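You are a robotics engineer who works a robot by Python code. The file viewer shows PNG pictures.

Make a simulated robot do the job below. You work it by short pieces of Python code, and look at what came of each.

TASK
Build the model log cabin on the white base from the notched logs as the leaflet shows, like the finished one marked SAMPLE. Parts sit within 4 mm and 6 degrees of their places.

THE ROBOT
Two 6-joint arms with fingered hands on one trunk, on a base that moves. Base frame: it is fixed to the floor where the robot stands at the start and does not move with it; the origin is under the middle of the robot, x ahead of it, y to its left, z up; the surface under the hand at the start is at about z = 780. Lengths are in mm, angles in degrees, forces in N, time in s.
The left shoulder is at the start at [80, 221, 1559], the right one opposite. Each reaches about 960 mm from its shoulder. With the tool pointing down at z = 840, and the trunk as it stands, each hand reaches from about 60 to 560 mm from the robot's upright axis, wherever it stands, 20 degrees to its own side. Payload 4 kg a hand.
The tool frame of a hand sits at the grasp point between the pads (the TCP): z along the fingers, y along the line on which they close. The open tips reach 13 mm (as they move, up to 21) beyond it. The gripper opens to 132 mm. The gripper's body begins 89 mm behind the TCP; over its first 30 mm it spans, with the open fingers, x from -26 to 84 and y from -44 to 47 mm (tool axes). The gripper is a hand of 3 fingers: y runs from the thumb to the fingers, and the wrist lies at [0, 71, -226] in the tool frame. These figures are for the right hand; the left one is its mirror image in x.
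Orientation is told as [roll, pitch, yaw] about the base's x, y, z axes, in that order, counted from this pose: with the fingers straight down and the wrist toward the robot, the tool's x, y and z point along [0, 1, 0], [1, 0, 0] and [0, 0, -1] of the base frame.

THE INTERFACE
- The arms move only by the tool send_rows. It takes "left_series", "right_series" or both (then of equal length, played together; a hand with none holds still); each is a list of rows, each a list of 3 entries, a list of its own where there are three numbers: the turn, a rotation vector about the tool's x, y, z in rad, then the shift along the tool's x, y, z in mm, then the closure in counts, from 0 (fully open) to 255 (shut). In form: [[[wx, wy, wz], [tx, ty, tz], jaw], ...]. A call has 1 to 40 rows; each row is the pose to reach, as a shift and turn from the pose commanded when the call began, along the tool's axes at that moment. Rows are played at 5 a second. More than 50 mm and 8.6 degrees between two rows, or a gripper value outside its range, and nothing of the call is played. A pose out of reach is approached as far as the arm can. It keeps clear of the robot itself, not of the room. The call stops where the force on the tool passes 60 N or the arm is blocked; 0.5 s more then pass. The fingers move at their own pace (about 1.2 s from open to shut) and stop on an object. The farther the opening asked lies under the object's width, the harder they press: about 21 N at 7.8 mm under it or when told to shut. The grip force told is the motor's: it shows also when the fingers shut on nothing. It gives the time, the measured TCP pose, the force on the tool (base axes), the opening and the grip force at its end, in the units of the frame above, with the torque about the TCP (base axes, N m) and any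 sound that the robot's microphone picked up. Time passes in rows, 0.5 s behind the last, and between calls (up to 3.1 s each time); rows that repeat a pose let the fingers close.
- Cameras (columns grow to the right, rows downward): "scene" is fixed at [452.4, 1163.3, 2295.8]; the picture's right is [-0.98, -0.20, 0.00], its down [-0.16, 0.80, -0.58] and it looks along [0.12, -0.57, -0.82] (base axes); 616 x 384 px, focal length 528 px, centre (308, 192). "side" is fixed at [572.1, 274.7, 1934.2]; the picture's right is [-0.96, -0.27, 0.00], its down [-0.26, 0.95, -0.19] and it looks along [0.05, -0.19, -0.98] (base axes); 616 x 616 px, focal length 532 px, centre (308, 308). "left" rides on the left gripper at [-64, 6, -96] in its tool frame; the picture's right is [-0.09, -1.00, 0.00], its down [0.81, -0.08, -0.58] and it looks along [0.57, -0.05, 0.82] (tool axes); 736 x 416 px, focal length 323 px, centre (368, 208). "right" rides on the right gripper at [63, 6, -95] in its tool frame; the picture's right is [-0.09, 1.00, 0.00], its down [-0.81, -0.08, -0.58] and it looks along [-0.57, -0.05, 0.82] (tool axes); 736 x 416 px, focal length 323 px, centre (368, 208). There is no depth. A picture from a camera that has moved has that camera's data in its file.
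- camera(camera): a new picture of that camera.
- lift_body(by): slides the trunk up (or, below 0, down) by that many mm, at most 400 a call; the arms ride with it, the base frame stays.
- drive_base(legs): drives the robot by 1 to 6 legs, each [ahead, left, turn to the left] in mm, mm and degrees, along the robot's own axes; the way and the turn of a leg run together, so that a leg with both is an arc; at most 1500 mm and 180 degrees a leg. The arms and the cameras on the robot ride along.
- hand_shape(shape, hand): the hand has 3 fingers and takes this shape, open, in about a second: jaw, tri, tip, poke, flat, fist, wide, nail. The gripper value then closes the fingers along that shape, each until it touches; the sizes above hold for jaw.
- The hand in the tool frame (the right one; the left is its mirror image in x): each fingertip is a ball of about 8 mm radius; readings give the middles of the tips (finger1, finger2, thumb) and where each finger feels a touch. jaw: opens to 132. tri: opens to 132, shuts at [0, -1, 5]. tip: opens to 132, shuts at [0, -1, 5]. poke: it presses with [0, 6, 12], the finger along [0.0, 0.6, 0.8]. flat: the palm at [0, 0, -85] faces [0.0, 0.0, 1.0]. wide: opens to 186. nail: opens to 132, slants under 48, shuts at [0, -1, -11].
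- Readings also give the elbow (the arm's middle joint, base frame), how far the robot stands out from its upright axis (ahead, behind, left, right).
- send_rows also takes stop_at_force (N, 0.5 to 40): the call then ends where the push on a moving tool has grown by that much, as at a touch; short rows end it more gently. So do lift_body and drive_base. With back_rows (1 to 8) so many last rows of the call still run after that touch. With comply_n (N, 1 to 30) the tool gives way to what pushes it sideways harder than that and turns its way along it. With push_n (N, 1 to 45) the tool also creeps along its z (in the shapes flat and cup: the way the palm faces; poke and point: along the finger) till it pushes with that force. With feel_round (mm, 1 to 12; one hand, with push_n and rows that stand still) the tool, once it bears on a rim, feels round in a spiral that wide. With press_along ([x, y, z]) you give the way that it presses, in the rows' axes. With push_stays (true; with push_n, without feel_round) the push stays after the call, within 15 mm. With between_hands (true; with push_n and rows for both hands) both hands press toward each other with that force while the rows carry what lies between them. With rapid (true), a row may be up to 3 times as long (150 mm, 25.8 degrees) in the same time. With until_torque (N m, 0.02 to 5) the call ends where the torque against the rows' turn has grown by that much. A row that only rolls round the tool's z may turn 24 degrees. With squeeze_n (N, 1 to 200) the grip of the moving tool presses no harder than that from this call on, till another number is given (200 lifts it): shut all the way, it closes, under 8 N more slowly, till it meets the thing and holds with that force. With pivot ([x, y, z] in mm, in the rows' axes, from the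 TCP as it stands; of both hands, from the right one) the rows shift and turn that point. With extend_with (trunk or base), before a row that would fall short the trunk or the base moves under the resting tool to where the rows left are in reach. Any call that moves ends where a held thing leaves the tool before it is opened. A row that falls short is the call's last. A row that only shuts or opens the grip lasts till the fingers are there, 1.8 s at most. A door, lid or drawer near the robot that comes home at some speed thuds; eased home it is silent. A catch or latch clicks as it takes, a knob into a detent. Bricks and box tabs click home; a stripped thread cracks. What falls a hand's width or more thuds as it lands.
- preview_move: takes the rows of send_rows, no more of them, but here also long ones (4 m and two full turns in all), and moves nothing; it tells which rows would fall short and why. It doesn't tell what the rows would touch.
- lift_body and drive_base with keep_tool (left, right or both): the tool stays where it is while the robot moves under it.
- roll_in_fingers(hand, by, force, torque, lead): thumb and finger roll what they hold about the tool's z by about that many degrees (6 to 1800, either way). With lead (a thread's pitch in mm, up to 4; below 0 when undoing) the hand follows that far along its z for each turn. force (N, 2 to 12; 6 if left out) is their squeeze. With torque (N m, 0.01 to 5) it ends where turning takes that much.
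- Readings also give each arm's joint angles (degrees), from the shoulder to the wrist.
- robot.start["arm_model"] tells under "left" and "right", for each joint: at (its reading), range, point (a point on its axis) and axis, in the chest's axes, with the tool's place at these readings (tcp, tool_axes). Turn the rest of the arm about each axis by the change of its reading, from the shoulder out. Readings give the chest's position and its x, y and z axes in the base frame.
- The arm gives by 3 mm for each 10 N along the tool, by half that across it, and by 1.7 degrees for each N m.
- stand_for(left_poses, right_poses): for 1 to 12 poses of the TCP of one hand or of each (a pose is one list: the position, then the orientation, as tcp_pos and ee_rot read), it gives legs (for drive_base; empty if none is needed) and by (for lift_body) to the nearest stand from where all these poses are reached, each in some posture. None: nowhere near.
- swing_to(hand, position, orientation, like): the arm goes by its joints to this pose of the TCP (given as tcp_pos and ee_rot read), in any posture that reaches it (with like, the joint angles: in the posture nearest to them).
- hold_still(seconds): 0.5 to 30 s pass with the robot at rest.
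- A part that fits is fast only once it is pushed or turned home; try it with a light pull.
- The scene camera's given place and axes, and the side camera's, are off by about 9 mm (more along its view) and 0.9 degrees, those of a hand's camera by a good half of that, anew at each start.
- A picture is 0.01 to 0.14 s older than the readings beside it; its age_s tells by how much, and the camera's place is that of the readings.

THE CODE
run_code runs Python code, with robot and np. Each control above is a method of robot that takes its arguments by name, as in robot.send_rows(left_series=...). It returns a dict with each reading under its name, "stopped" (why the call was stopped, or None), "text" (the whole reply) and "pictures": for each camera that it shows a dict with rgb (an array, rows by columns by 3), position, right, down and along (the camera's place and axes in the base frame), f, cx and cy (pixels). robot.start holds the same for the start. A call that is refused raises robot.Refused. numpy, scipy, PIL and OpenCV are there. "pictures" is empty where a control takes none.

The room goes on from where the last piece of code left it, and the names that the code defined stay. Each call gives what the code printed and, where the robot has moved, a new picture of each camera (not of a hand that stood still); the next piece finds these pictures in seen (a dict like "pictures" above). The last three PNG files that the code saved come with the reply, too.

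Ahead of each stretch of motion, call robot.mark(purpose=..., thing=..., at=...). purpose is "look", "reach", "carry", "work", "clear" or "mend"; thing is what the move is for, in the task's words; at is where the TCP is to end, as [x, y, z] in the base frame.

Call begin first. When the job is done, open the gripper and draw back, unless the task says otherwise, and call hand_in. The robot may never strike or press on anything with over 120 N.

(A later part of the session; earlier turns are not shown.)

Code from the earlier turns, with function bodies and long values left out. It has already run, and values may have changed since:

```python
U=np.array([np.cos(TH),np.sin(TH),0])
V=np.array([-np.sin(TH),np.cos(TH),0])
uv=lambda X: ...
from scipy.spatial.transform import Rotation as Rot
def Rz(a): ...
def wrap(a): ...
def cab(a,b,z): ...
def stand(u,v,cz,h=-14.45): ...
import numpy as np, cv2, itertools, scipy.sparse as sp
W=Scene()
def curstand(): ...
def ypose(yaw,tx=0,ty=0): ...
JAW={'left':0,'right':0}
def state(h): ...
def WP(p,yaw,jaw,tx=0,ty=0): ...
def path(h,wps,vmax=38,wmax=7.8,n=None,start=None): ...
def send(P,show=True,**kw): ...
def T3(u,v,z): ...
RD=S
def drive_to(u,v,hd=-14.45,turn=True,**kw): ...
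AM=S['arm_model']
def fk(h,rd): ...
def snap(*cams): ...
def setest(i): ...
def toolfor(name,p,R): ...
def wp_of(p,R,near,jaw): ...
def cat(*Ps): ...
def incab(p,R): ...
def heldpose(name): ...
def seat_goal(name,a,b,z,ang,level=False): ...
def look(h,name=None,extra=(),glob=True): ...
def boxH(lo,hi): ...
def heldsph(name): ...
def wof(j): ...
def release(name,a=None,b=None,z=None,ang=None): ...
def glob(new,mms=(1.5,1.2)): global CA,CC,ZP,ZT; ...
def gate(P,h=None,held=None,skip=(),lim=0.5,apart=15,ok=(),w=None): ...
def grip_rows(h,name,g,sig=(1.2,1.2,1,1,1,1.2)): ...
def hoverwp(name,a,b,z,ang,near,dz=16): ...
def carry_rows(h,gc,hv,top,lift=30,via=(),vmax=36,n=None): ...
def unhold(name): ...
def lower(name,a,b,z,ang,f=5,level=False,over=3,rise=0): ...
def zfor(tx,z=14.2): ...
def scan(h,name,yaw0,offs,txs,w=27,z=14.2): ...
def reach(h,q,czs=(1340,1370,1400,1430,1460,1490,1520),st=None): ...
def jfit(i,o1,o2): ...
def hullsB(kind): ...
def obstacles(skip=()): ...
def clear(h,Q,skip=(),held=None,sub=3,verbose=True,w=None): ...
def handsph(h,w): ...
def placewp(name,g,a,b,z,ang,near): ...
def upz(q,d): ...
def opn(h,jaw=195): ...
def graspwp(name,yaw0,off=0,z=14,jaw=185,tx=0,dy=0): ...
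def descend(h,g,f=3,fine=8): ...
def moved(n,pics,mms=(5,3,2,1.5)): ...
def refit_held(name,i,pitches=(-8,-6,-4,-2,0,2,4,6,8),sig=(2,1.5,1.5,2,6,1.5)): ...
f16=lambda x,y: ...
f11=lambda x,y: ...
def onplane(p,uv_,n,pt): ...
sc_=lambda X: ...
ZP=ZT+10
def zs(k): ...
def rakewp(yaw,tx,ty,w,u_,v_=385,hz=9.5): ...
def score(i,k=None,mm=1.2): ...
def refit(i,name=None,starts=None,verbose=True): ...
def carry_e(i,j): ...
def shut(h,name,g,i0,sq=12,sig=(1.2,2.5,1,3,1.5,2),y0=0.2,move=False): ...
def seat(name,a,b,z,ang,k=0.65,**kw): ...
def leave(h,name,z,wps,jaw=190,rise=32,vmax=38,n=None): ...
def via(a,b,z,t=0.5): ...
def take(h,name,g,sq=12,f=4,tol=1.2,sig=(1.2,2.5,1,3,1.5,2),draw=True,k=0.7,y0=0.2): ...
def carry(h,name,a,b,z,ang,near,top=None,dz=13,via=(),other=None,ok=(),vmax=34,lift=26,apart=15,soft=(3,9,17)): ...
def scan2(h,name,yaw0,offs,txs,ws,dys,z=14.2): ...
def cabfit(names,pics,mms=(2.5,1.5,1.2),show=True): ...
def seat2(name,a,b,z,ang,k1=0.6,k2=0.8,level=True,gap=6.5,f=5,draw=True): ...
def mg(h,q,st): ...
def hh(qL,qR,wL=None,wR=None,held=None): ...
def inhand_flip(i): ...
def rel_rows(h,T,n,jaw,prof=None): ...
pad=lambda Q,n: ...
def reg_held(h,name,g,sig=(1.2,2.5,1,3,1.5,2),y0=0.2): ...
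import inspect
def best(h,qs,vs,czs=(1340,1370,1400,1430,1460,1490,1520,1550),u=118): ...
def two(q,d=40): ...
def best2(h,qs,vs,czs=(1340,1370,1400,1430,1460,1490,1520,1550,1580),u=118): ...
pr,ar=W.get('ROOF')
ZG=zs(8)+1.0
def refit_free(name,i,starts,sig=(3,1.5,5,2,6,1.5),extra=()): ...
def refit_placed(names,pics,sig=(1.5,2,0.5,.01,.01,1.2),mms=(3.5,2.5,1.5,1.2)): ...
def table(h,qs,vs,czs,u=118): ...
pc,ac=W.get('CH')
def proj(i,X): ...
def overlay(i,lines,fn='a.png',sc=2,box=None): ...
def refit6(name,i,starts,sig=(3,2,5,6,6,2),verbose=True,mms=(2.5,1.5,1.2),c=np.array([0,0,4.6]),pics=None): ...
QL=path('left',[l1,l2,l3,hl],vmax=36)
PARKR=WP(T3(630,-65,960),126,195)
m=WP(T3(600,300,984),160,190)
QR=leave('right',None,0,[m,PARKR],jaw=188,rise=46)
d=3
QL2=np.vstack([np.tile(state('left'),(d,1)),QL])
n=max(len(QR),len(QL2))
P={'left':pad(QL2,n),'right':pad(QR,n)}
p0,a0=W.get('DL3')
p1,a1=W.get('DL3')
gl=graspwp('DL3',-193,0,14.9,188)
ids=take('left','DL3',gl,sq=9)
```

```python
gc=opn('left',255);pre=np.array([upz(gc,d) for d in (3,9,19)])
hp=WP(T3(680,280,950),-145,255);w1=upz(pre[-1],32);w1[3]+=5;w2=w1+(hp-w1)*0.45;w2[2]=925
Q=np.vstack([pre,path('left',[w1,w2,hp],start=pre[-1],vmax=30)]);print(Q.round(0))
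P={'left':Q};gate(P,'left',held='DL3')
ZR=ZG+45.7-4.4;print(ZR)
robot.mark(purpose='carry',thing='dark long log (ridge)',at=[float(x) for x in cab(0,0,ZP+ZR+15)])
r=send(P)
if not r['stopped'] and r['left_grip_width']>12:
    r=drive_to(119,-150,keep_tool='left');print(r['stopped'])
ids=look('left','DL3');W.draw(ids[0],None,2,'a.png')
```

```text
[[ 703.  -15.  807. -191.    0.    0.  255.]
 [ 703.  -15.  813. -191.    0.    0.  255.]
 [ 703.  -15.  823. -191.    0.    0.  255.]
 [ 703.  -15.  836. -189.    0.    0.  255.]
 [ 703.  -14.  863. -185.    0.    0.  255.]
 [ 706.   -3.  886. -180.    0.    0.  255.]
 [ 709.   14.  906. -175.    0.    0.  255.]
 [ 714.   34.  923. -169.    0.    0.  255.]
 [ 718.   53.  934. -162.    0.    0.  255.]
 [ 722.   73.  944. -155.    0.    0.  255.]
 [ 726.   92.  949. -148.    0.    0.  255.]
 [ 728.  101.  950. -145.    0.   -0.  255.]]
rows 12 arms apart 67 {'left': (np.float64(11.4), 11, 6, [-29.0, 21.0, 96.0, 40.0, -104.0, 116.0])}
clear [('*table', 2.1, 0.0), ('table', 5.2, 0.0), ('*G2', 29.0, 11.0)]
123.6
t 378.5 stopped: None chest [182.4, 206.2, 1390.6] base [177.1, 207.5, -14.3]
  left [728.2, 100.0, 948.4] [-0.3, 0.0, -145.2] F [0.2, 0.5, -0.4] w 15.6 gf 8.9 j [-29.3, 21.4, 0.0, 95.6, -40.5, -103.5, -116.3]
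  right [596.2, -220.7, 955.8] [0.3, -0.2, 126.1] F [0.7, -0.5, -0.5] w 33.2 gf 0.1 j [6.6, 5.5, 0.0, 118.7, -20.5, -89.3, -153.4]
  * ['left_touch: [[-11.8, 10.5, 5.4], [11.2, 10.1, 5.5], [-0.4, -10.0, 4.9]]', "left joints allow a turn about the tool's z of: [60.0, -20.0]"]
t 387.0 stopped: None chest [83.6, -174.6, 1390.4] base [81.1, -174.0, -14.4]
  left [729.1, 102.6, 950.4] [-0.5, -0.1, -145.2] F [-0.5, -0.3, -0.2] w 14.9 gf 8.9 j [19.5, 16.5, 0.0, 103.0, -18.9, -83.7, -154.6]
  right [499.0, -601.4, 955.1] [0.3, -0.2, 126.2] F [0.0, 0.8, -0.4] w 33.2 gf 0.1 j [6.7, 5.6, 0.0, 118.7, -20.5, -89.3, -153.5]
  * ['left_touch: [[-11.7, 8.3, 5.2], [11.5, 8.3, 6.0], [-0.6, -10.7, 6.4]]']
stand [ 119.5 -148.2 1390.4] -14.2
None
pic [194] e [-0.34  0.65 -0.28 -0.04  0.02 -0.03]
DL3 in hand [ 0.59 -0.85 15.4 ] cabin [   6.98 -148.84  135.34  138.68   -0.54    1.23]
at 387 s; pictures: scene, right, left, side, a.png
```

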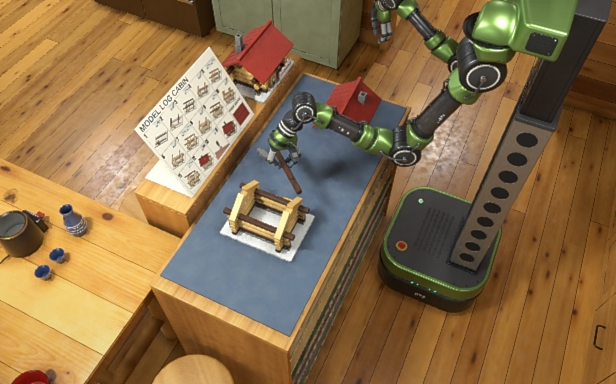

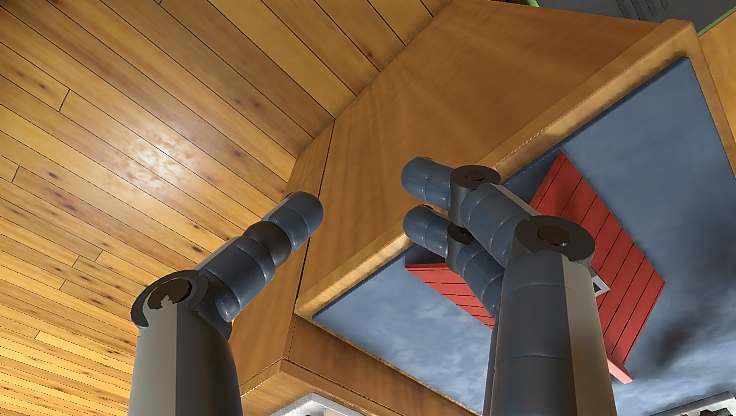

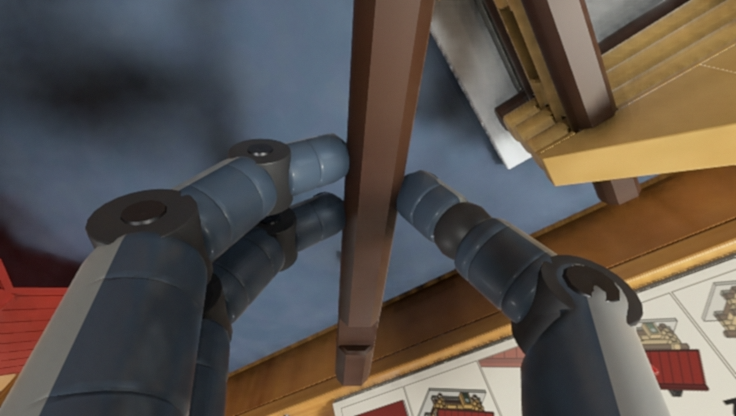

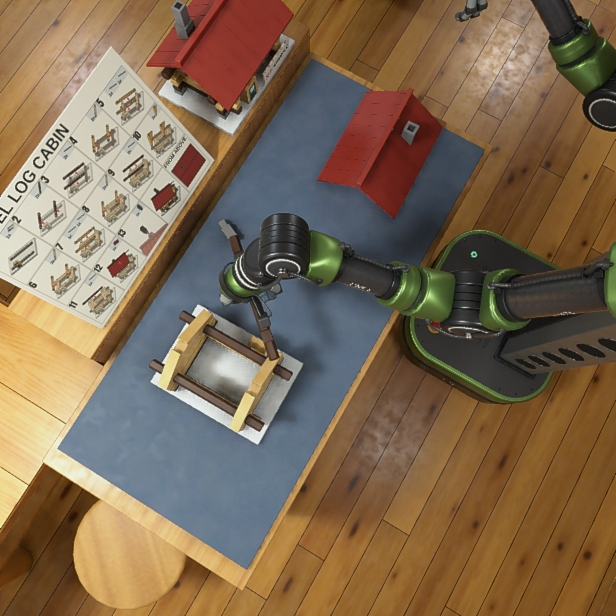

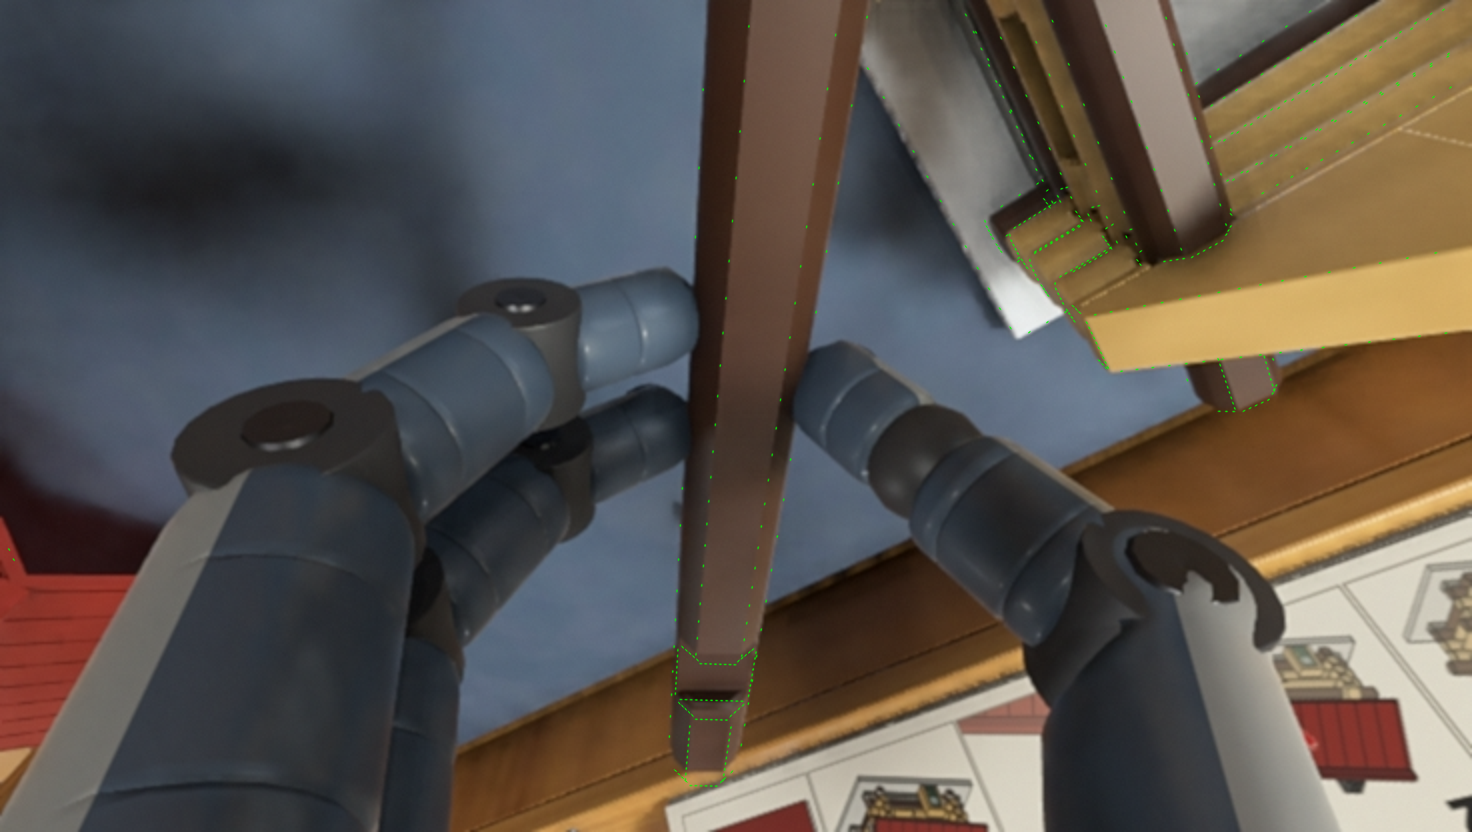

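```python
refit6('DL3',194,[(0,0,dz,0,ry,0) for dz in(0,1.5,3) for ry in(-4,-2,0,2,4)],sig=(1.5,1.5,2.5,4,5,1.5))
W.draw(194,(290,0,470,416),3,'a.png');I=W.inst[W.world['DL3']];print((I['p']+I['R']@[0,0,9.4]).round(2))
print({k:np.round(v,2) for k,v in W.dv.items()} if isinstance(W.dv,dict) else np.round(W.dv,2))
```

```text
(0, 0, 0, 0, -4, 0) 43 [-0.9 -0.9 16.7] [   5.94 -147.82  134.1   138.8    -2.35    1.32]
(0, 0, 0, 0, -2, 0) 48 [ 0.3 -0.8 16.2] [   6.72 -148.63  134.57  138.8    -1.77    1.57]
(0, 0, 0, 0, 0, 0) 42 [ 1.4 -0.9 16.1] [   7.6  -149.38  134.6   138.68   -0.32    1.47]
(0, 0, 0, 0, 2, 0) 33 [ 2.  -0.8 15.7] [   8.03 -149.86  135.05  138.61    0.53    1.58]
(0, 0, 0, 0, 4, 0) 30 [ 3.8 -1.  13.6] [   9.53 -150.88  137.16  138.72    1.9     0.82]
(0, 0, 1.5, 0, -4, 0) 35 [-1.2 -1.  17.3] [   5.67 -147.54  133.42  138.8    -3.82    1.27]
(0, 0, 1.5, 0, -2, 0) 43 [-0.5 -0.9 17. ] [   6.19 -148.03  133.75  138.8    -2.24    1.34]
(0, 0, 1.5, 0, 0, 0) 48 [ 0.4 -0.9 16.7] [   6.87 -148.73  133.99  138.78   -1.42    1.61]
(0, 0, 1.5, 0, 2, 0) 41 [ 1.3 -0.9 16.8] [   7.54 -149.31  133.89  138.63    0.37    1.56]
(0, 0, 1.5, 0, 4, 0) 24 [ 2.2 -0.8 15.8] [   8.17 -149.96  134.98  138.55    2.3     1.56]
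(0, 0, 3, 0, -4, 0) 35 [-1.2 -1.  17.5] [   5.74 -147.59  133.23  138.79   -3.73    1.27]
(0, 0, 3, 0, -2, 0) 43 [-0.5 -1.  17.2] [   6.22 -148.03  133.53  138.79   -2.1     1.32]
(0, 0, 3, 0, 0, 0) 47 [ 0.7 -0.9 17. ] [   7.04 -148.86  133.72  138.77   -1.37    1.6 ]
(0, 0, 3, 0, 2, 0) 41 [ 1.5 -0.9 17.1] [   7.69 -149.39  133.61  138.64    0.44    1.49]
(0, 0, 3, 0, 4, 0) 25 [ 1.9 -0.9 17.4] [   8.   -149.67  133.37  138.52    2.28    1.4 ]
best 48 [ 0.26 -0.84 16.18] [   6.66 -148.65  134.66  138.8    -1.78    1.57]
[ 0.47 -1.09  6.78]
[  1.    10.09   9.42   5.09   9.12   4.38  11.31  55.11  80.21  84.37 109.5  124.44   7.79  52.88   1.   129.97  94.81  10.75 109.51   9.29  10.13   4.5   11.65 -54.18 -16.41 -68.44 -90.2   52.18
  85.29  10.26   8.99  60.33  11.93  45.73 126.22  98.01   4.97  71.34   5.33  86.42 124.65 -45.7   40.2   13.27  78.21   7.16   9.59  40.     6.9   17.28 789.1 ]
at 387 s; pictures: a.png
```

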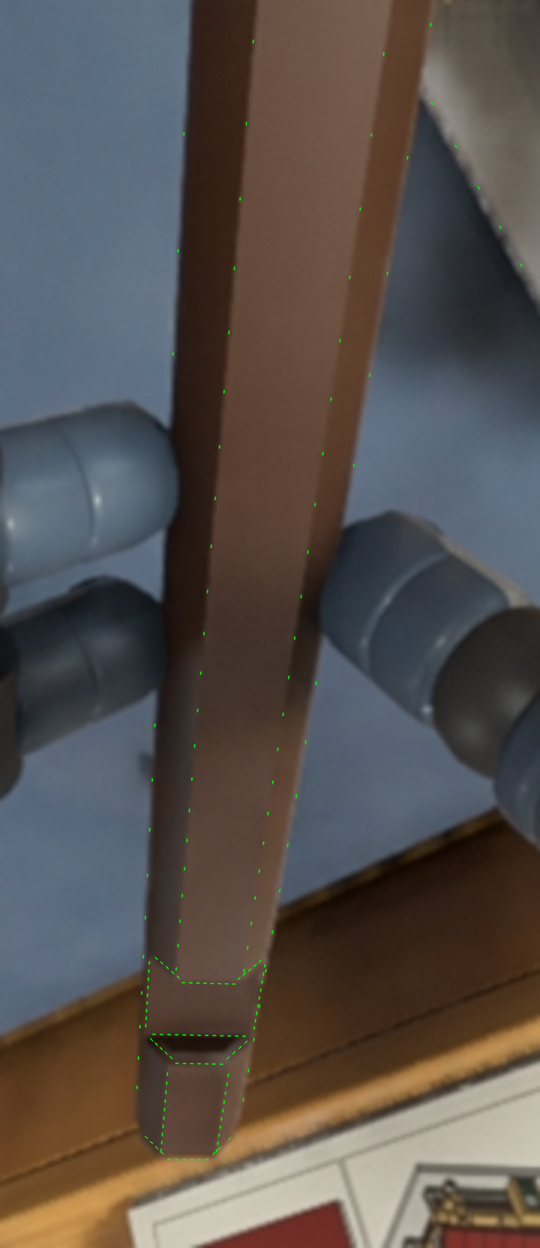

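```python
hv=hoverwp('DL3',0,-0.2,ZR,179.6,-103,dz=18);s=opn('left',255)
w1=s+(hv-s)*0.3;w1[2]=972;w2=s+(hv-s)*0.9;w2[2]=974
QL=path('left',[w1,w2,hv],start=s,vmax=28);print(QL.round(1))
gr=WP(pr+[0,0,78],ar+90,200);hr=upz(gr,40);sr=state('right');mr=sr+(hr-sr)*0.7;mr[2]=945
QR=path('right',[mr,hr],vmax=40);n=max(len(QL),len(QR));print(len(QL),len(QR))
QL=path('left',[w1,w2,hv],start=s,vmax=28,n=n)
P={'left':QL,'right':pad(QR,n)};gate(P,'left',held='DL3')
r=send(P)
ids=look('left','DL3');print(round(score(ids[0],W.world['DL3'])));W.draw(ids[0],None,2,'a.png')
```

```text
[[ 730.7  113.8  957.7 -142.1    0.1   -0.3  255. ]
 [ 735.2  137.2  970.3 -135.6    0.3   -0.1  255. ]
 [ 740.2  163.6  972.7 -128.1    0.6    0.3  255. ]
 [ 745.3  190.1  973.5 -120.7    0.9    0.6  255. ]
 [ 750.3  216.7  973.9 -113.2    1.2    0.9  255. ]
 [ 755.   241.1  968.3 -106.4    1.5    1.2  255. ]
 [ 756.3  248.1  956.8 -104.4    1.5    1.3  255. ]]
7 9
rows 9 arms apart 252 {'left': (np.float64(18.6), 0, 4, [31.0, 29.0, 85.0, 34.0, -89.0, 127.0]), 'right': (np.float64(16.4), 8, 5, [29.0, 8.0, 107.0, -17.0, -79.0, -156.0])}
clear [('*G2', 4.7, 8.0), ('*G1', 4.8, 8.0)]
clear [('ROOF', 23.5, 8.0)]
t 390.1 stopped: None chest [83.0, -174.9, 1390.9] base [81.1, -173.9, -14.4]
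  left [756.2, 248.6, 958.0] [1.3, 1.5, -104.7] F [0.3, 0.1, -0.9] w 14.9 gf 9.4 j [31.0, 28.4, 0.0, 85.4, -33.8, -88.4, -127.7]
  right [573.7, -321.2, 906.7] [-0.1, 0.0, 167.7] F [-0.5, 0.2, -0.4] w 27.8 gf 0.1 j [-28.6, 7.2, 0.0, 107.9, -17.2, -78.5, -155.4]
  * ['left_touch: [[-11.7, 8.9, 4.7], [11.7, 8.6, 6.0], [-0.7, -10.9, 6.3]]', "left joints allow a turn about the tool's z of: [40.0, -50.0]", "right joints allow a turn about the tool's z of: [70.0, -10.0]"]
pic [195] e [-0.88  0.76  0.31 -0.02  0.06  0.01]
DL3 in hand [ 0.82 -0.77 15.95] cabin [ -0.99   0.49 142.83 179.37  -0.37   0.3 ]
54
at 390 s; pictures: scene, right, left, side, a.png
```

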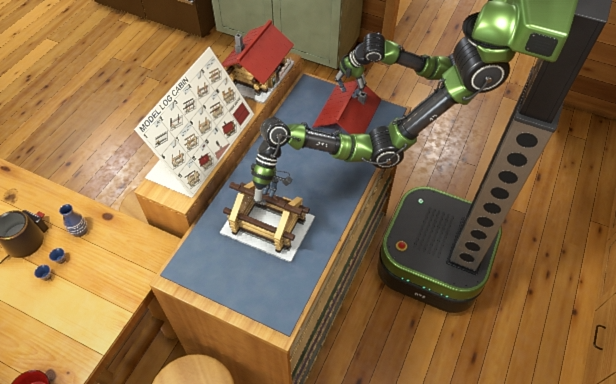

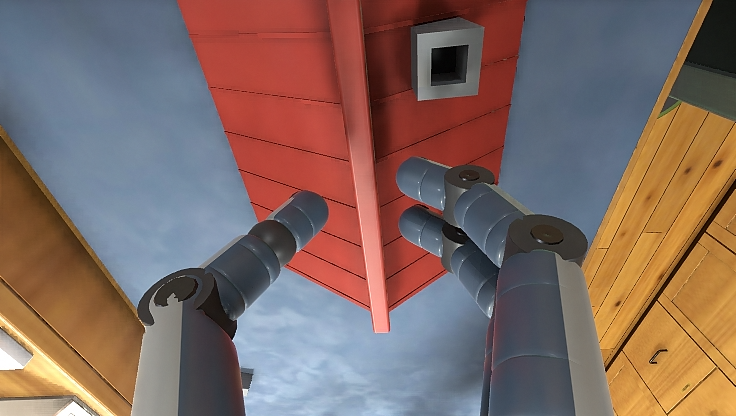

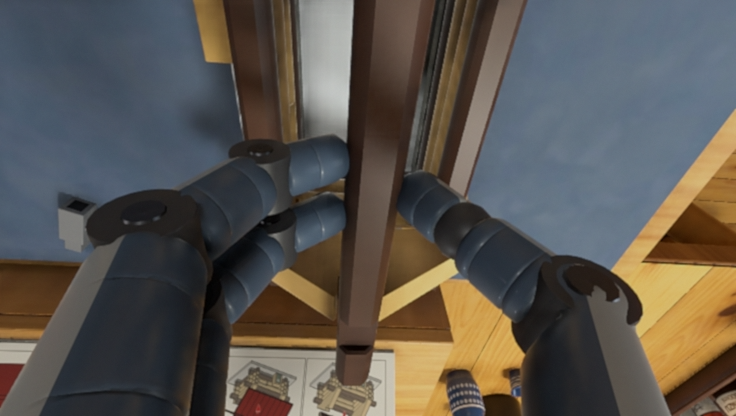

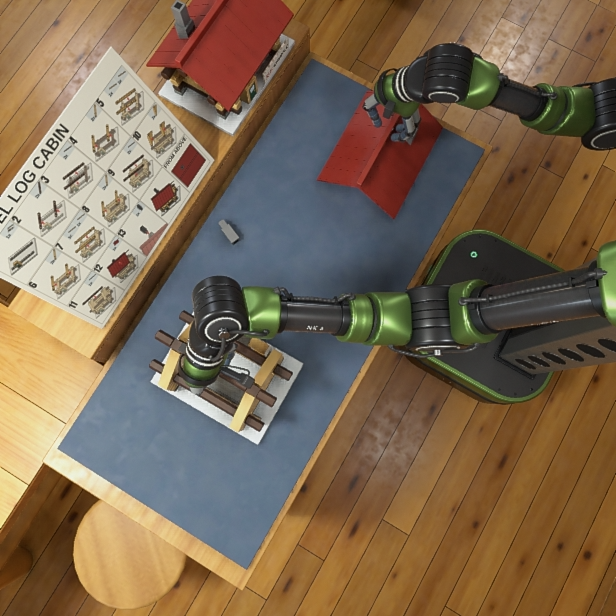

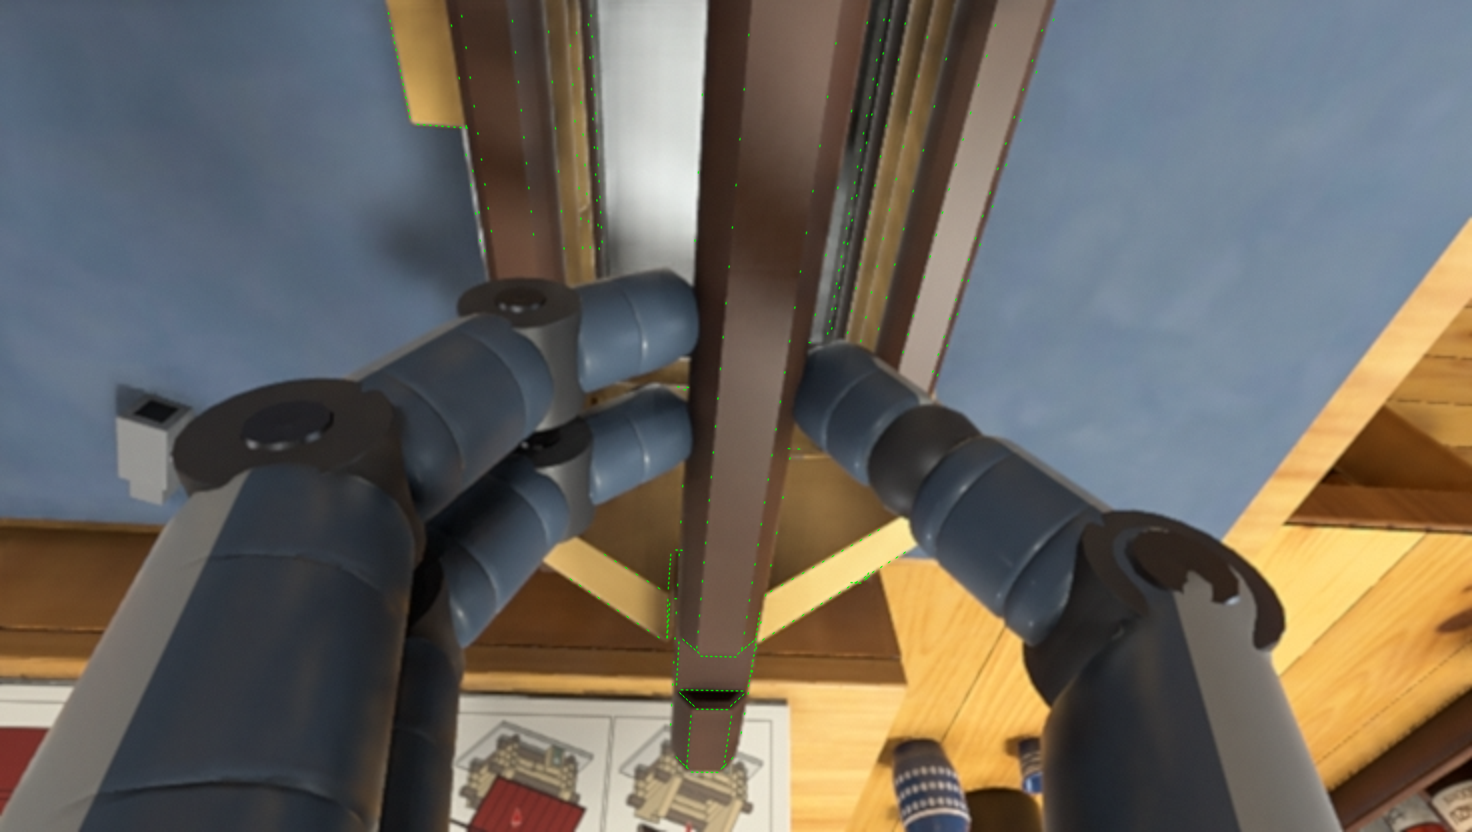

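```python
ids=seat2('DL3',0,-0.3,ZR,179.6,gap=8.5,f=4,k1=0.8)
```

```text
pic [196] e [-0.62  1.1   1.92 -0.03  0.05 -0.01]
DL3 in hand [ 0.77 -0.7  16.03] cabin [  0.78   0.18 131.7  179.81   0.39   0.  ]
shift [-0.67 -0.23 -8.1  -0.21  0.    0.  ]
t 393.2 stopped: stopped in row 7 (left hand): the force on the tool changed by as much as was asked; the commanded pose now lies on the row's line, as far along as the tool got chest [83.2, -174.8, 1390.8] base [81.1, -173.9, -14.4]
  left [754.8, 246.8, 940.9] [1.7, 1.6, -104.1] F [0.5, 0.5, -0.4] w 15.2 gf 9.0 j [30.8, 27.5, 0.0, 84.2, -34.1, -86.6, -125.7]
  right [573.8, -321.4, 906.7] [-0.1, -0.1, 167.7] F [0.4, 0.8, -0.6] w 27.8 gf 0.0 j [-28.6, 7.3, 0.0, 107.8, -17.2, -78.5, -155.5]
  * ['left_touch: [[-11.7, 8.9, 5.0], [11.1, 8.4, 6.0], [-0.2, -10.8, 5.9]]', "left joints allow a turn about the tool's z of: [40.0, -50.0]", "stopped in row 7 (left hand): the force on the tool changed by as much as was asked; the commanded pose now lies on the row's line, as far along as the tool got"]
height over seat 2.2 torque [0.01, 0.0, -0.03]
pic [197] e [-0.21  1.04  1.09 -0.1   0.06  0.04]
DL3 in hand [ 0.75 -0.68 16.25] cabin [ -0.46  -0.77 125.99 179.85   0.27   0.2 ]
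at 393 s; pictures: scene, left, side, a.png
```

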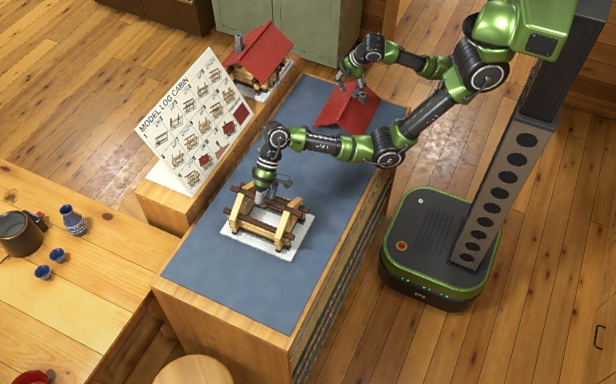

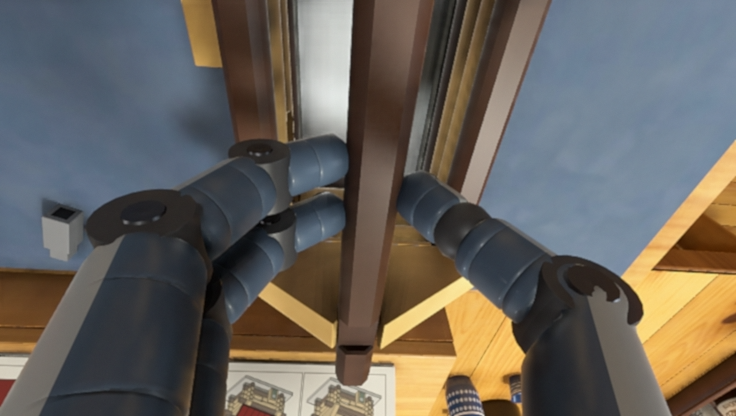

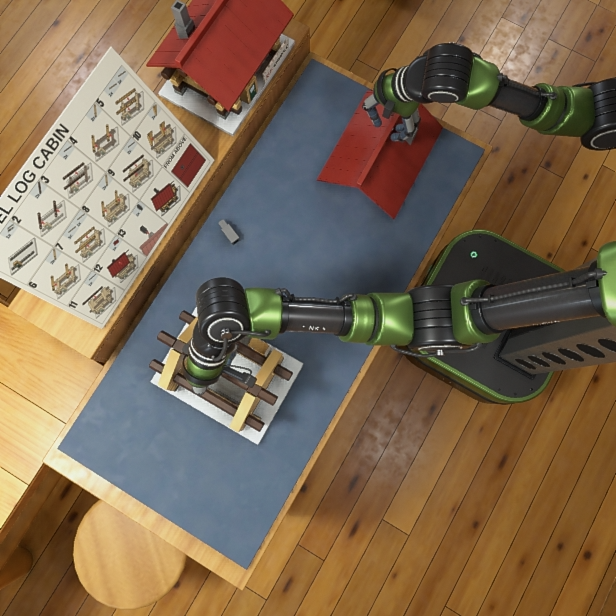

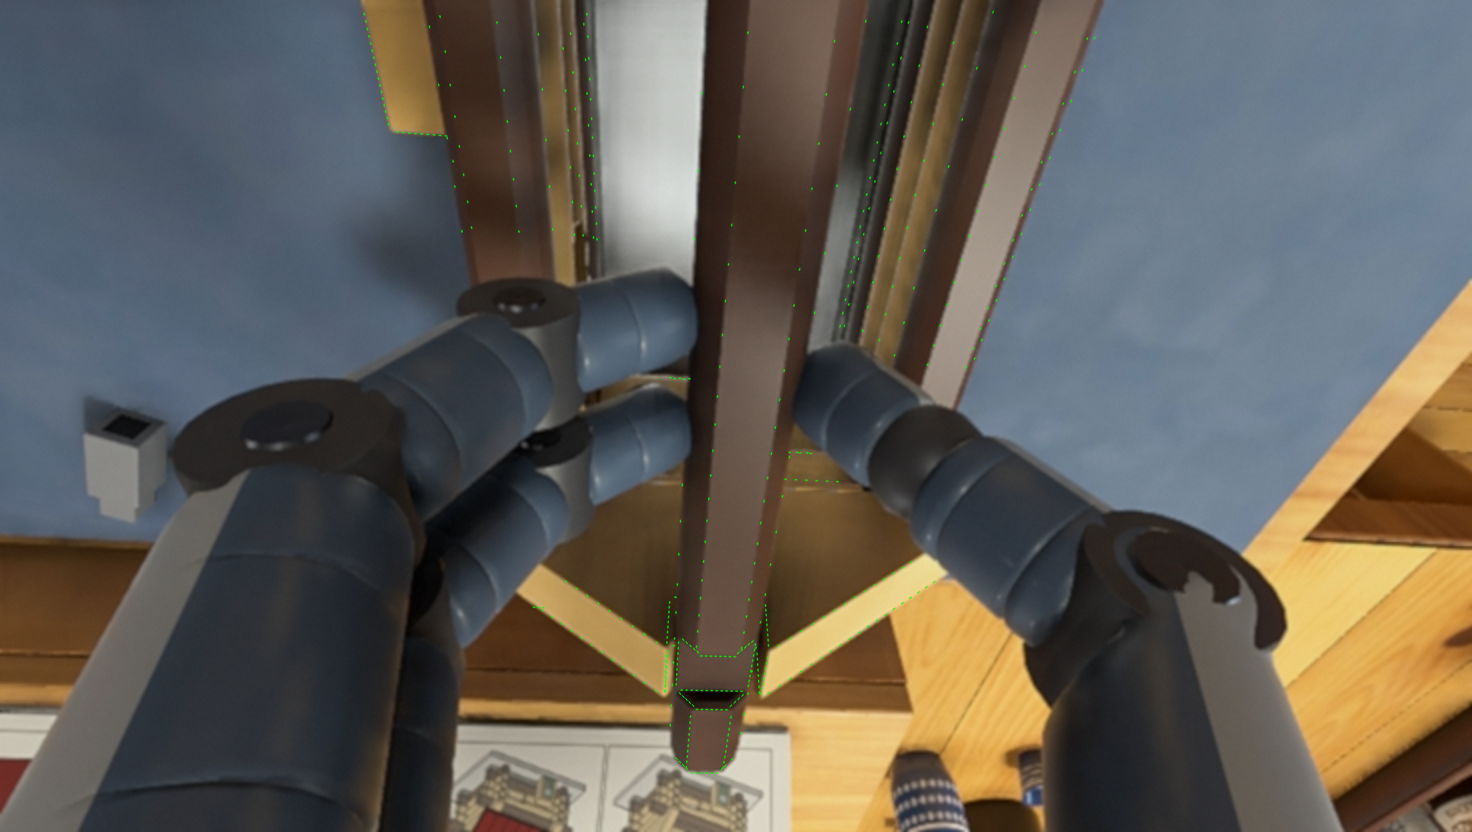

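```python
g=seat_goal('DL3',0,-0.4,ZR,179.7);s=state('left');print((g-s).round(2))
Q=np.array([upz(s+(g-s)*0.6,0.2),upz(g,0.2),upz(g,-0.5)]);Q[:,6]=255
r=send({'left':Q},stop_at_force=4)
ids=look('left','DL3');W.draw(ids[0],(250,200,480,416),4,'a.png')
```

```text
[ 0.55  0.21 -2.39 -0.15  0.09 -0.05  0.  ]
t 394.1 stopped: None chest [82.6, -175.1, 1390.9] base [81.1, -173.9, -14.4]
  left [756.9, 246.7, 938.1] [1.5, 2.0, -104.6] F [-1.1, -1.1, 2.1] w 15.3 gf 9.4 j [30.7, 27.4, 0.0, 83.7, -34.4, -85.9, -125.9]
  right [573.4, -321.6, 906.7] [-0.1, 0.0, 167.7] F [0.1, -0.3, 0.4] w 27.8 gf 0.1 j [-28.6, 7.2, 0.0, 107.8, -17.2, -78.5, -155.5]
  * ['left_touch: [[-12.6, 9.0, 4.8], [11.3, 10.0, 5.5], [0.1, -10.4, 4.9]]', "left joints allow a turn about the tool's z of: [40.0, -50.0]"]
pic [198] e [-0.76  1.18  1.09 -0.07  0.06  0.03]
DL3 in hand [ 0.71 -0.66 15.98] cabin [  0.    -0.6  124.38 179.75  -0.04  -0.69]
at 394 s; pictures: scene, side, a.png
```

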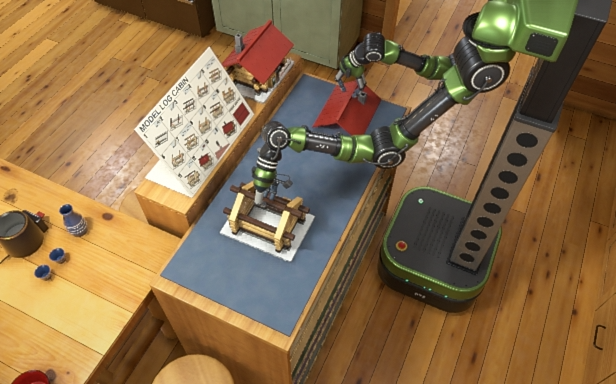

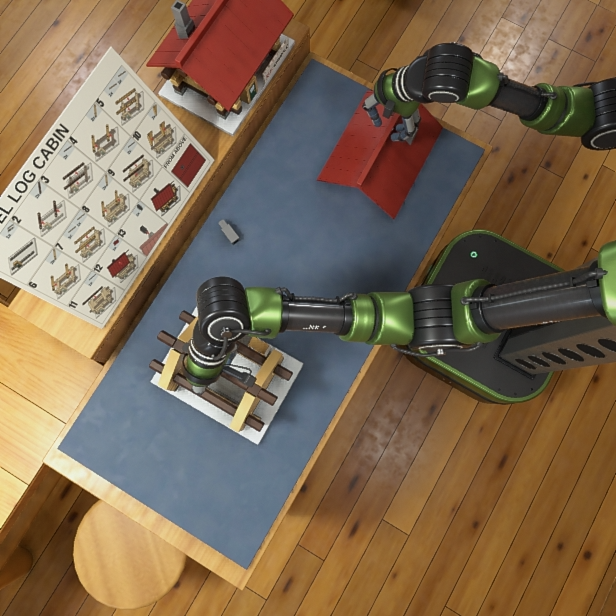

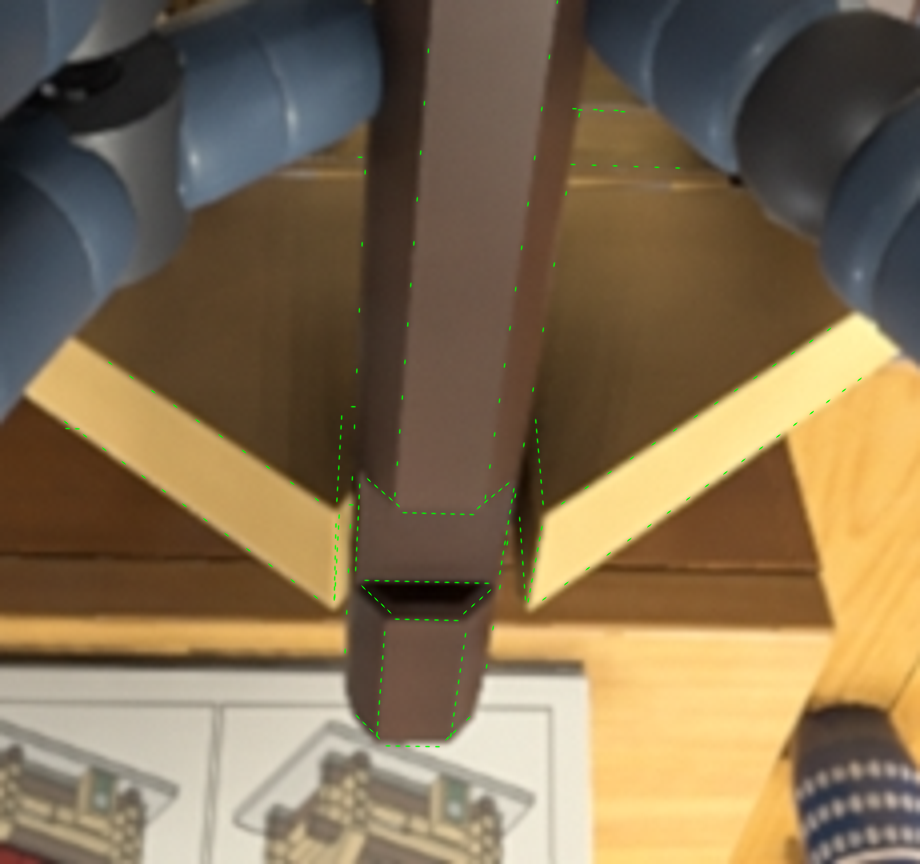

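```python
ir=snap('right');p0,a0=W.get('ROOF');W.fit(ir,mms=(3,2,1.5,1.2),cams=False,dims=False,free=[W.world['ROOF']]);setest(ir[0]);p1,a1=W.get('ROOF');print(ir,(p1-p0).round(2),round(a1-a0,2),W.pics[ir[0]]['e'].round(2))
W.draw(ir[0],(170,0,540,345),4,'a.png')
print(W.dims if not isinstance(W.dims,dict) else list(W.dims))
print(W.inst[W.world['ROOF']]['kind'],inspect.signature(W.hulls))
try:
    for kd in(W.inst[W.world['ROOF']]['kind'],'C'):
        for Hh in W.hulls(kd): print(kd,[type(x) for x in Hh] if isinstance(Hh,(tuple,list)) else np.round(Hh,1)[:14])
except Exception as e:print('ERR',e)
```

```text
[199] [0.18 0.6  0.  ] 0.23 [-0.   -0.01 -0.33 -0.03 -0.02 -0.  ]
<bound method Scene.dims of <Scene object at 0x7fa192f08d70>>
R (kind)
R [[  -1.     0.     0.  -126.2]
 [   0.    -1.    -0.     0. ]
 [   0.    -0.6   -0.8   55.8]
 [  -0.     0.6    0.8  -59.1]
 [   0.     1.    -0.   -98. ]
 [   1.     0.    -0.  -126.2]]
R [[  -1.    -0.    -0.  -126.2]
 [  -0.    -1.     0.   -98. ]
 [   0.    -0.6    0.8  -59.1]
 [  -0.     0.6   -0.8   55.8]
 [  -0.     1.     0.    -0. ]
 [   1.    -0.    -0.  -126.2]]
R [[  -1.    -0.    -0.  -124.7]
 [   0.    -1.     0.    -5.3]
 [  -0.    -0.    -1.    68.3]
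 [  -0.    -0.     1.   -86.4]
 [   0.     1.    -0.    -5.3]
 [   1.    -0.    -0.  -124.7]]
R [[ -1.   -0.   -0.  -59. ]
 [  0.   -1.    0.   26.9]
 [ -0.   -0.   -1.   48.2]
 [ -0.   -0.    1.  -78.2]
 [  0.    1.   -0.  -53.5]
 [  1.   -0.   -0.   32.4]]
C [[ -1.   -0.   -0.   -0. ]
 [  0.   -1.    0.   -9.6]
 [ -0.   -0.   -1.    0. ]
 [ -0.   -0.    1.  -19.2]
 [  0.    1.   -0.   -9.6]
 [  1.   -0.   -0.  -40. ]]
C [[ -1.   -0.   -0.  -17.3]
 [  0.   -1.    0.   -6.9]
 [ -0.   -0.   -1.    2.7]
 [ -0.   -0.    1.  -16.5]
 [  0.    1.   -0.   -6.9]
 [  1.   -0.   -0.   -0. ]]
at 394 s; pictures: a.png
```

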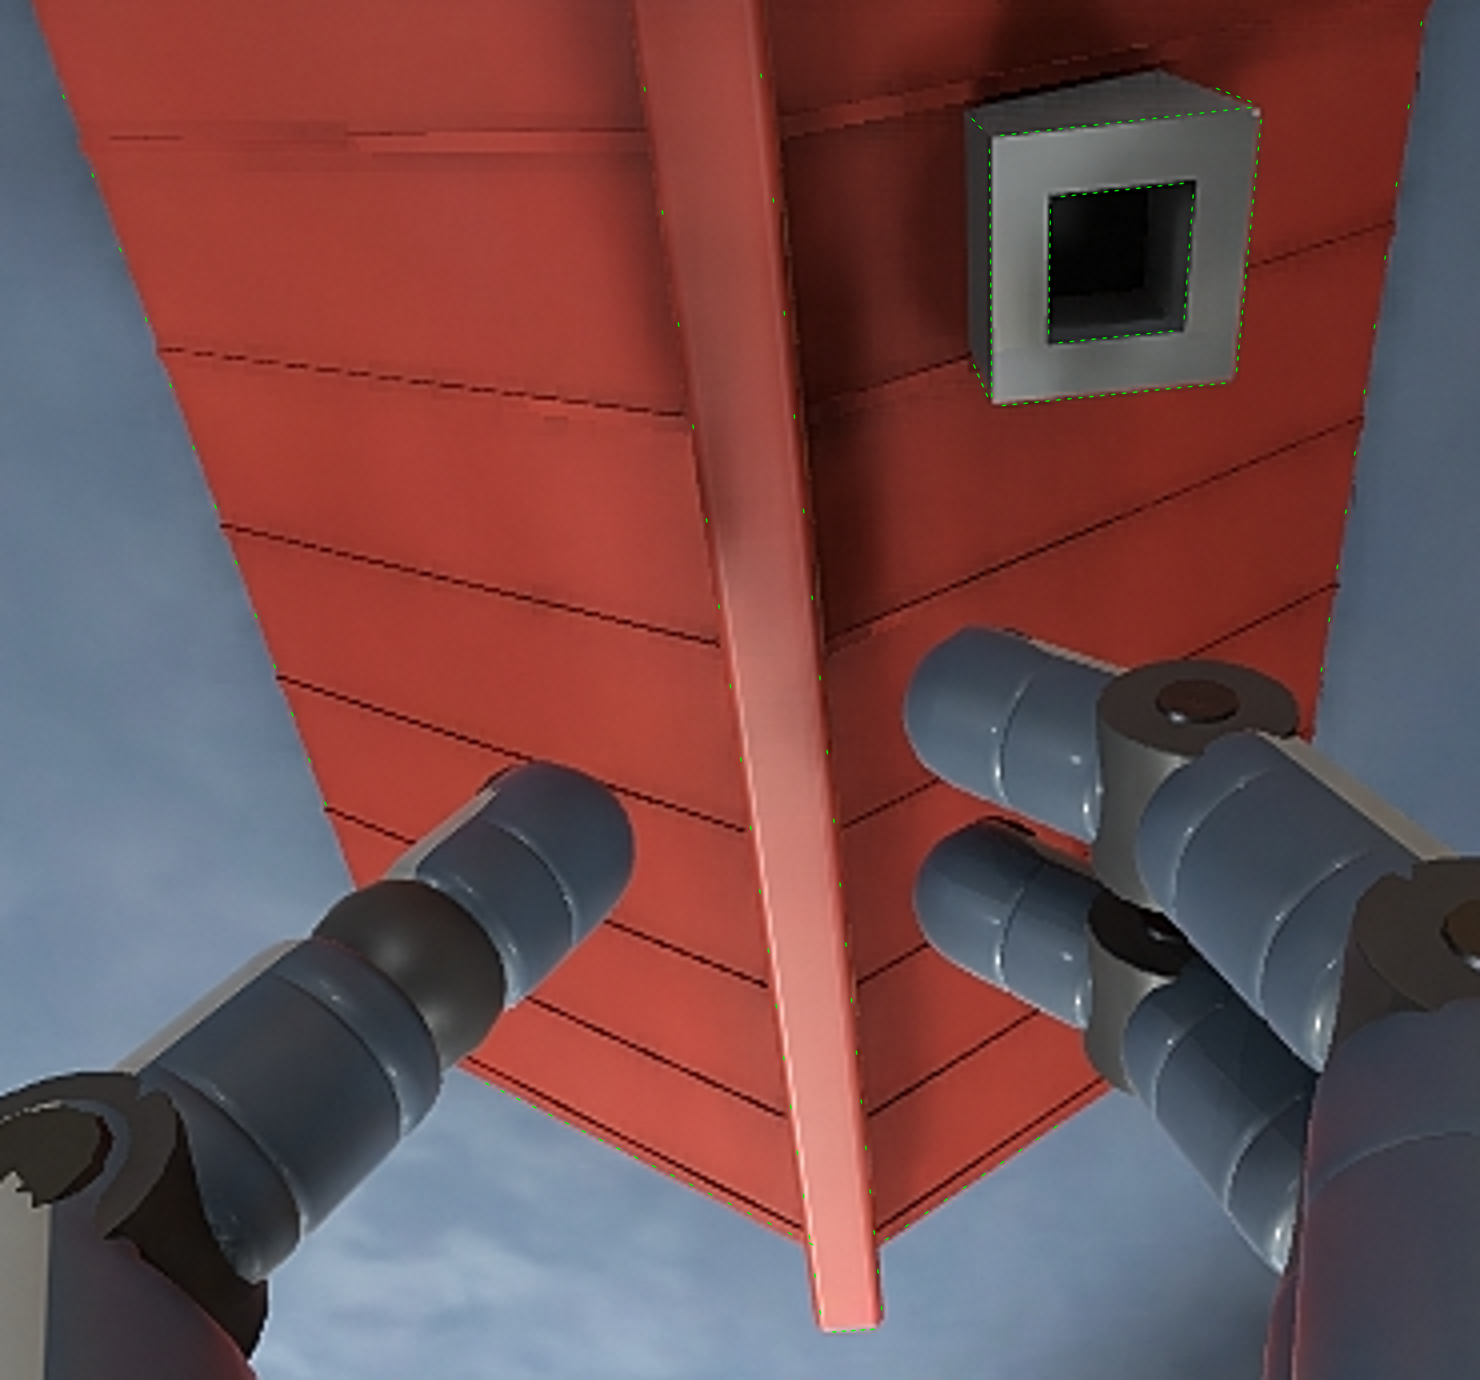

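```python
ZROOF=83.2
sock=cab(-45.7,40.2,ZP+ZROOF+78.2+23)
print(np.round(ypose(-13.4,0,-78),2))
for psi in(-13.4,76.6,-103.4,-193.4):
    q=WP(sock,psi,255,0,-78);print('psi',psi);table('left',[q,upz(q,40)],(400,460,520,580,640),(1400,1460,1520,1550,1580))
    print(mg('left',q,stand(119,560,1570))[1]['j'].round())
q=WP(cab(0,0,ZP+ZROOF+80),76.6,255);print('roof');table('right',[q,upz(q,30)],(400,460,520,580,640,700),(1460,1490,1520,1550,1580))
print(RD.get('trunk travel left (down, up)') if isinstance(RD,dict) else '',r['trunk travel left (down, up)'])
```

```text
[[ 0.05  0.97 -0.23]
 [ 0.2  -0.23 -0.95]
 [-0.98  0.   -0.21]]
psi -13.4
        1400   1460   1520   1550   1580
  400    -23    -22    -18    -15    -12
  460    -17    -15    -12     -9    -10
  520    -10     -8     -5     -3    -11
  580     -3     -1      1     -2    -14
  640      4      5      3     -9    -21
[ -10.   37.   13.  -63. -105.   39.]
psi 76.6
        1400   1460   1520   1550   1580
  400     21     31     42     44     34
  460     24     34     29      9      1
  520     29     35     16     17      5
  580     35     13      0      7     27
  640     27      4     -6      8     25
[-50.  -4.  73. 138. -16. 121.]
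psi -103.4
        1400   1460   1520   1550   1580
  400    -32    -49    -67    -77    -87
  460    -43    -59    -77    -87    -97
  520    -55    -71    -89    -98   -108
  580    -70    -85   -103   -112   -121
  640    -87   -102   -118   -127   -136
[ -30.   48.   13.   15. -141.   95.]
psi -193.4
        1400   1460   1520   1550   1580
  400     -7      3      4     -8    -19
  460     -2      7    -14    -25    -37
  520      3    -15    -35    -45    -56
  580    -20    -38    -56    -66    -77
  640    -45    -62    -80    -89    -99
[-56.  44.  13.  73. -98. 136.]
roof
        1460   1490   1520   1550   1580
  400     -9     -5     -1      3      8
  460     -8     -4     -1      3      7
  520     -6     -2      1      5      9
  580     -3      1      4      8     12
  640      1      4      8     12     15
  700      5      9     12     16     20
[-643.0, 197.0] [-643.0, 197.0]
at 394 s; pictures: none, as the robot has not moved
```

```python
JI=[0,1,3,4,5,6]
def chest_of(u,v,cz,hd=-14.45):
    c=np.array(RD['chest position'],float);st=curstand();d=c[:2]-np.array(st[:2]);p=(u*U+v*V)[:2]+d
    return np.r_[p,cz],np.array(RD['chest axes'])
def FK(h,j,ch=None):
    cp_,ca_=ch or (RD['chest position'],RD['chest axes'])
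    return fk(h,{h+'_joint angles':j,'chest position':cp_,'chest axes':ca_})
def nik(h,p,R,j0,ch=None,it=30):
    j=np.array(j0,float)
    for _ in range(it):
        p0,R0=FK(h,j,ch);e=np.r_[(p-p0)/300,Rot.from_matrix(R@R0.T).as_rotvec()]
        if np.abs(e).max()<1e-5:break
        J=[]
        for i in JI:
            j2=j.copy();j2[i]+=0.01;p1,R1=FK(h,j2,ch);J.append(np.r_[(p1-p0)/300,Rot.from_matrix(R1@R0.T).as_rotvec()]/0.01)
        J=np.array(J).T;d=np.linalg.solve(J.T@J+1e-8*np.eye(6),J.T@e);d*=min(1,15/np.abs(d).max());j[JI]+=d
    return j,np.abs(e).max()
def jm(h,j):
    rg=np.array(AM[h]['range'])[JI];return min((j[JI]-rg[:,0]).min(),(rg[:,1]-j[JI]).min())
def follow(h,Q,j0=None,ch=None,show=True):
    j=np.array(RD[h+'_joint angles'] if j0 is None else j0,float);out=[]
    for q in Q:
        j,e=nik(h,q[:3],ypose(*q[3:6]),j,ch);out.append(j)
        if show:print(j[JI].round(0),round(jm(h,j)),'' if e<1e-3 else 'FAIL')
    return np.array(out)
def chwp(x=23,h0=12.5,ty=12,jaw=190):
    p,a=W.get('CH');yaw=-127+wrap(a-270+127);R=ypose(yaw,0,ty);return WP(p+Rz(a)@[x,0,h0]-R@[0,0,4.6],yaw,jaw,0,ty)
gch=chwp();print(gch.round(1),clear('left',np.array([upz(gch,30),gch])).get('table'))
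A1=upz(gch,70);A1[:3]-=35*U
jA=follow('left',path('left',[A1]),show=False)[-1];print('A',jA.round())
C=WP(sock,76.6,255,0,-78);ch5=chest_of(119,580,1578)
for vr,u_,z_ in((300,620,900),(220,620,900),(220,600,920),(150,600,920)):
    B=WP(T3(u_,-148+vr,z_),76.6,255,0,-78)
    for seed in ([0,10,0,90,-100,-40,-120],[0,10,0,90,80,40,60],[0,10,0,90,100,-40,60],[0,10,0,90,-80,40,-120]):
        j,e=nik('left',B[:3],ypose(*B[3:6]),seed,it=80);print(vr,u_,z_,j.round(),round(jm('left',j)),e<1e-3)
for seed in ([-40,0,0,70,-138,-16,-120],[-40,0,0,70,42,16,60]):
    j,e=nik('left',C[:3],ypose(*C[3:6]),seed,ch5,it=80);print('C',j.round(),round(jm('left',j)),e<1e-3)
```

```text
clear [('table', 1.7, 1.0), ('CH', 6.9, 1.0)]
[ 837.7  -38.   806.1 -127.     0.    12.   190. ] 1.705132584104831
A [   6.   22.    0.   80.  -31.  -74. -113.]
300 620 900 [  36.  -19.    0.  102. -278.  -75.    3.] -114 True
300 620 900 [ 36. -19.   0. 102. -98.  75. 183.] -11 True
300 620 900 [ 36. -19.   0. 102.  82. -75.   3.] 40 True
300 620 900 [  36.  -19.    0.  102.  -98.   75. -177.] -5 True
220 620 900 [  18.  -25.    0.  106. -276.  -57.    4.] -112 True
220 620 900 [ 18. -25.   0. 106. -96.  57. 184.] -12 True
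220 620 900 [ 18. -25.   0. 106.  84. -57.   4.] 41 True
220 620 900 [  18.  -25.    0.  106.  -96.   57. -176.] -4 True
220 600 920 [  20.  -28.    0.  112. -277.  -59.    6.] -113 True
220 600 920 [ 20. -28.   0. 112. -97.  59. 186.] -14 True
220 600 920 [ 20. -28.   0. 112.  83. -59.   6.] 35 True
220 600 920 [  20.  -28.    0.  112.  -97.   59. -174.] -2 True
150 600 920 [  -1.  -30.    0.  113. -276.  -38.    8.] -112 True
150 600 920 [ -1. -30.   0. 113. -96.  38. 188.] -16 True
150 600 920 [ -1. -30.   0. 113.  84. -38.   8.] 34 True
150 600 920 [  -1.  -30.    0.  113.  -96.   38. -172.] 0 True
C [ -52.   -0.    0.   66. -138.  -19. -120.] 26 True
C [-52.  -0.   0.  66.  42.  19.  60.] 55 True
at 394 s; pictures: none, as the robot has not moved
```

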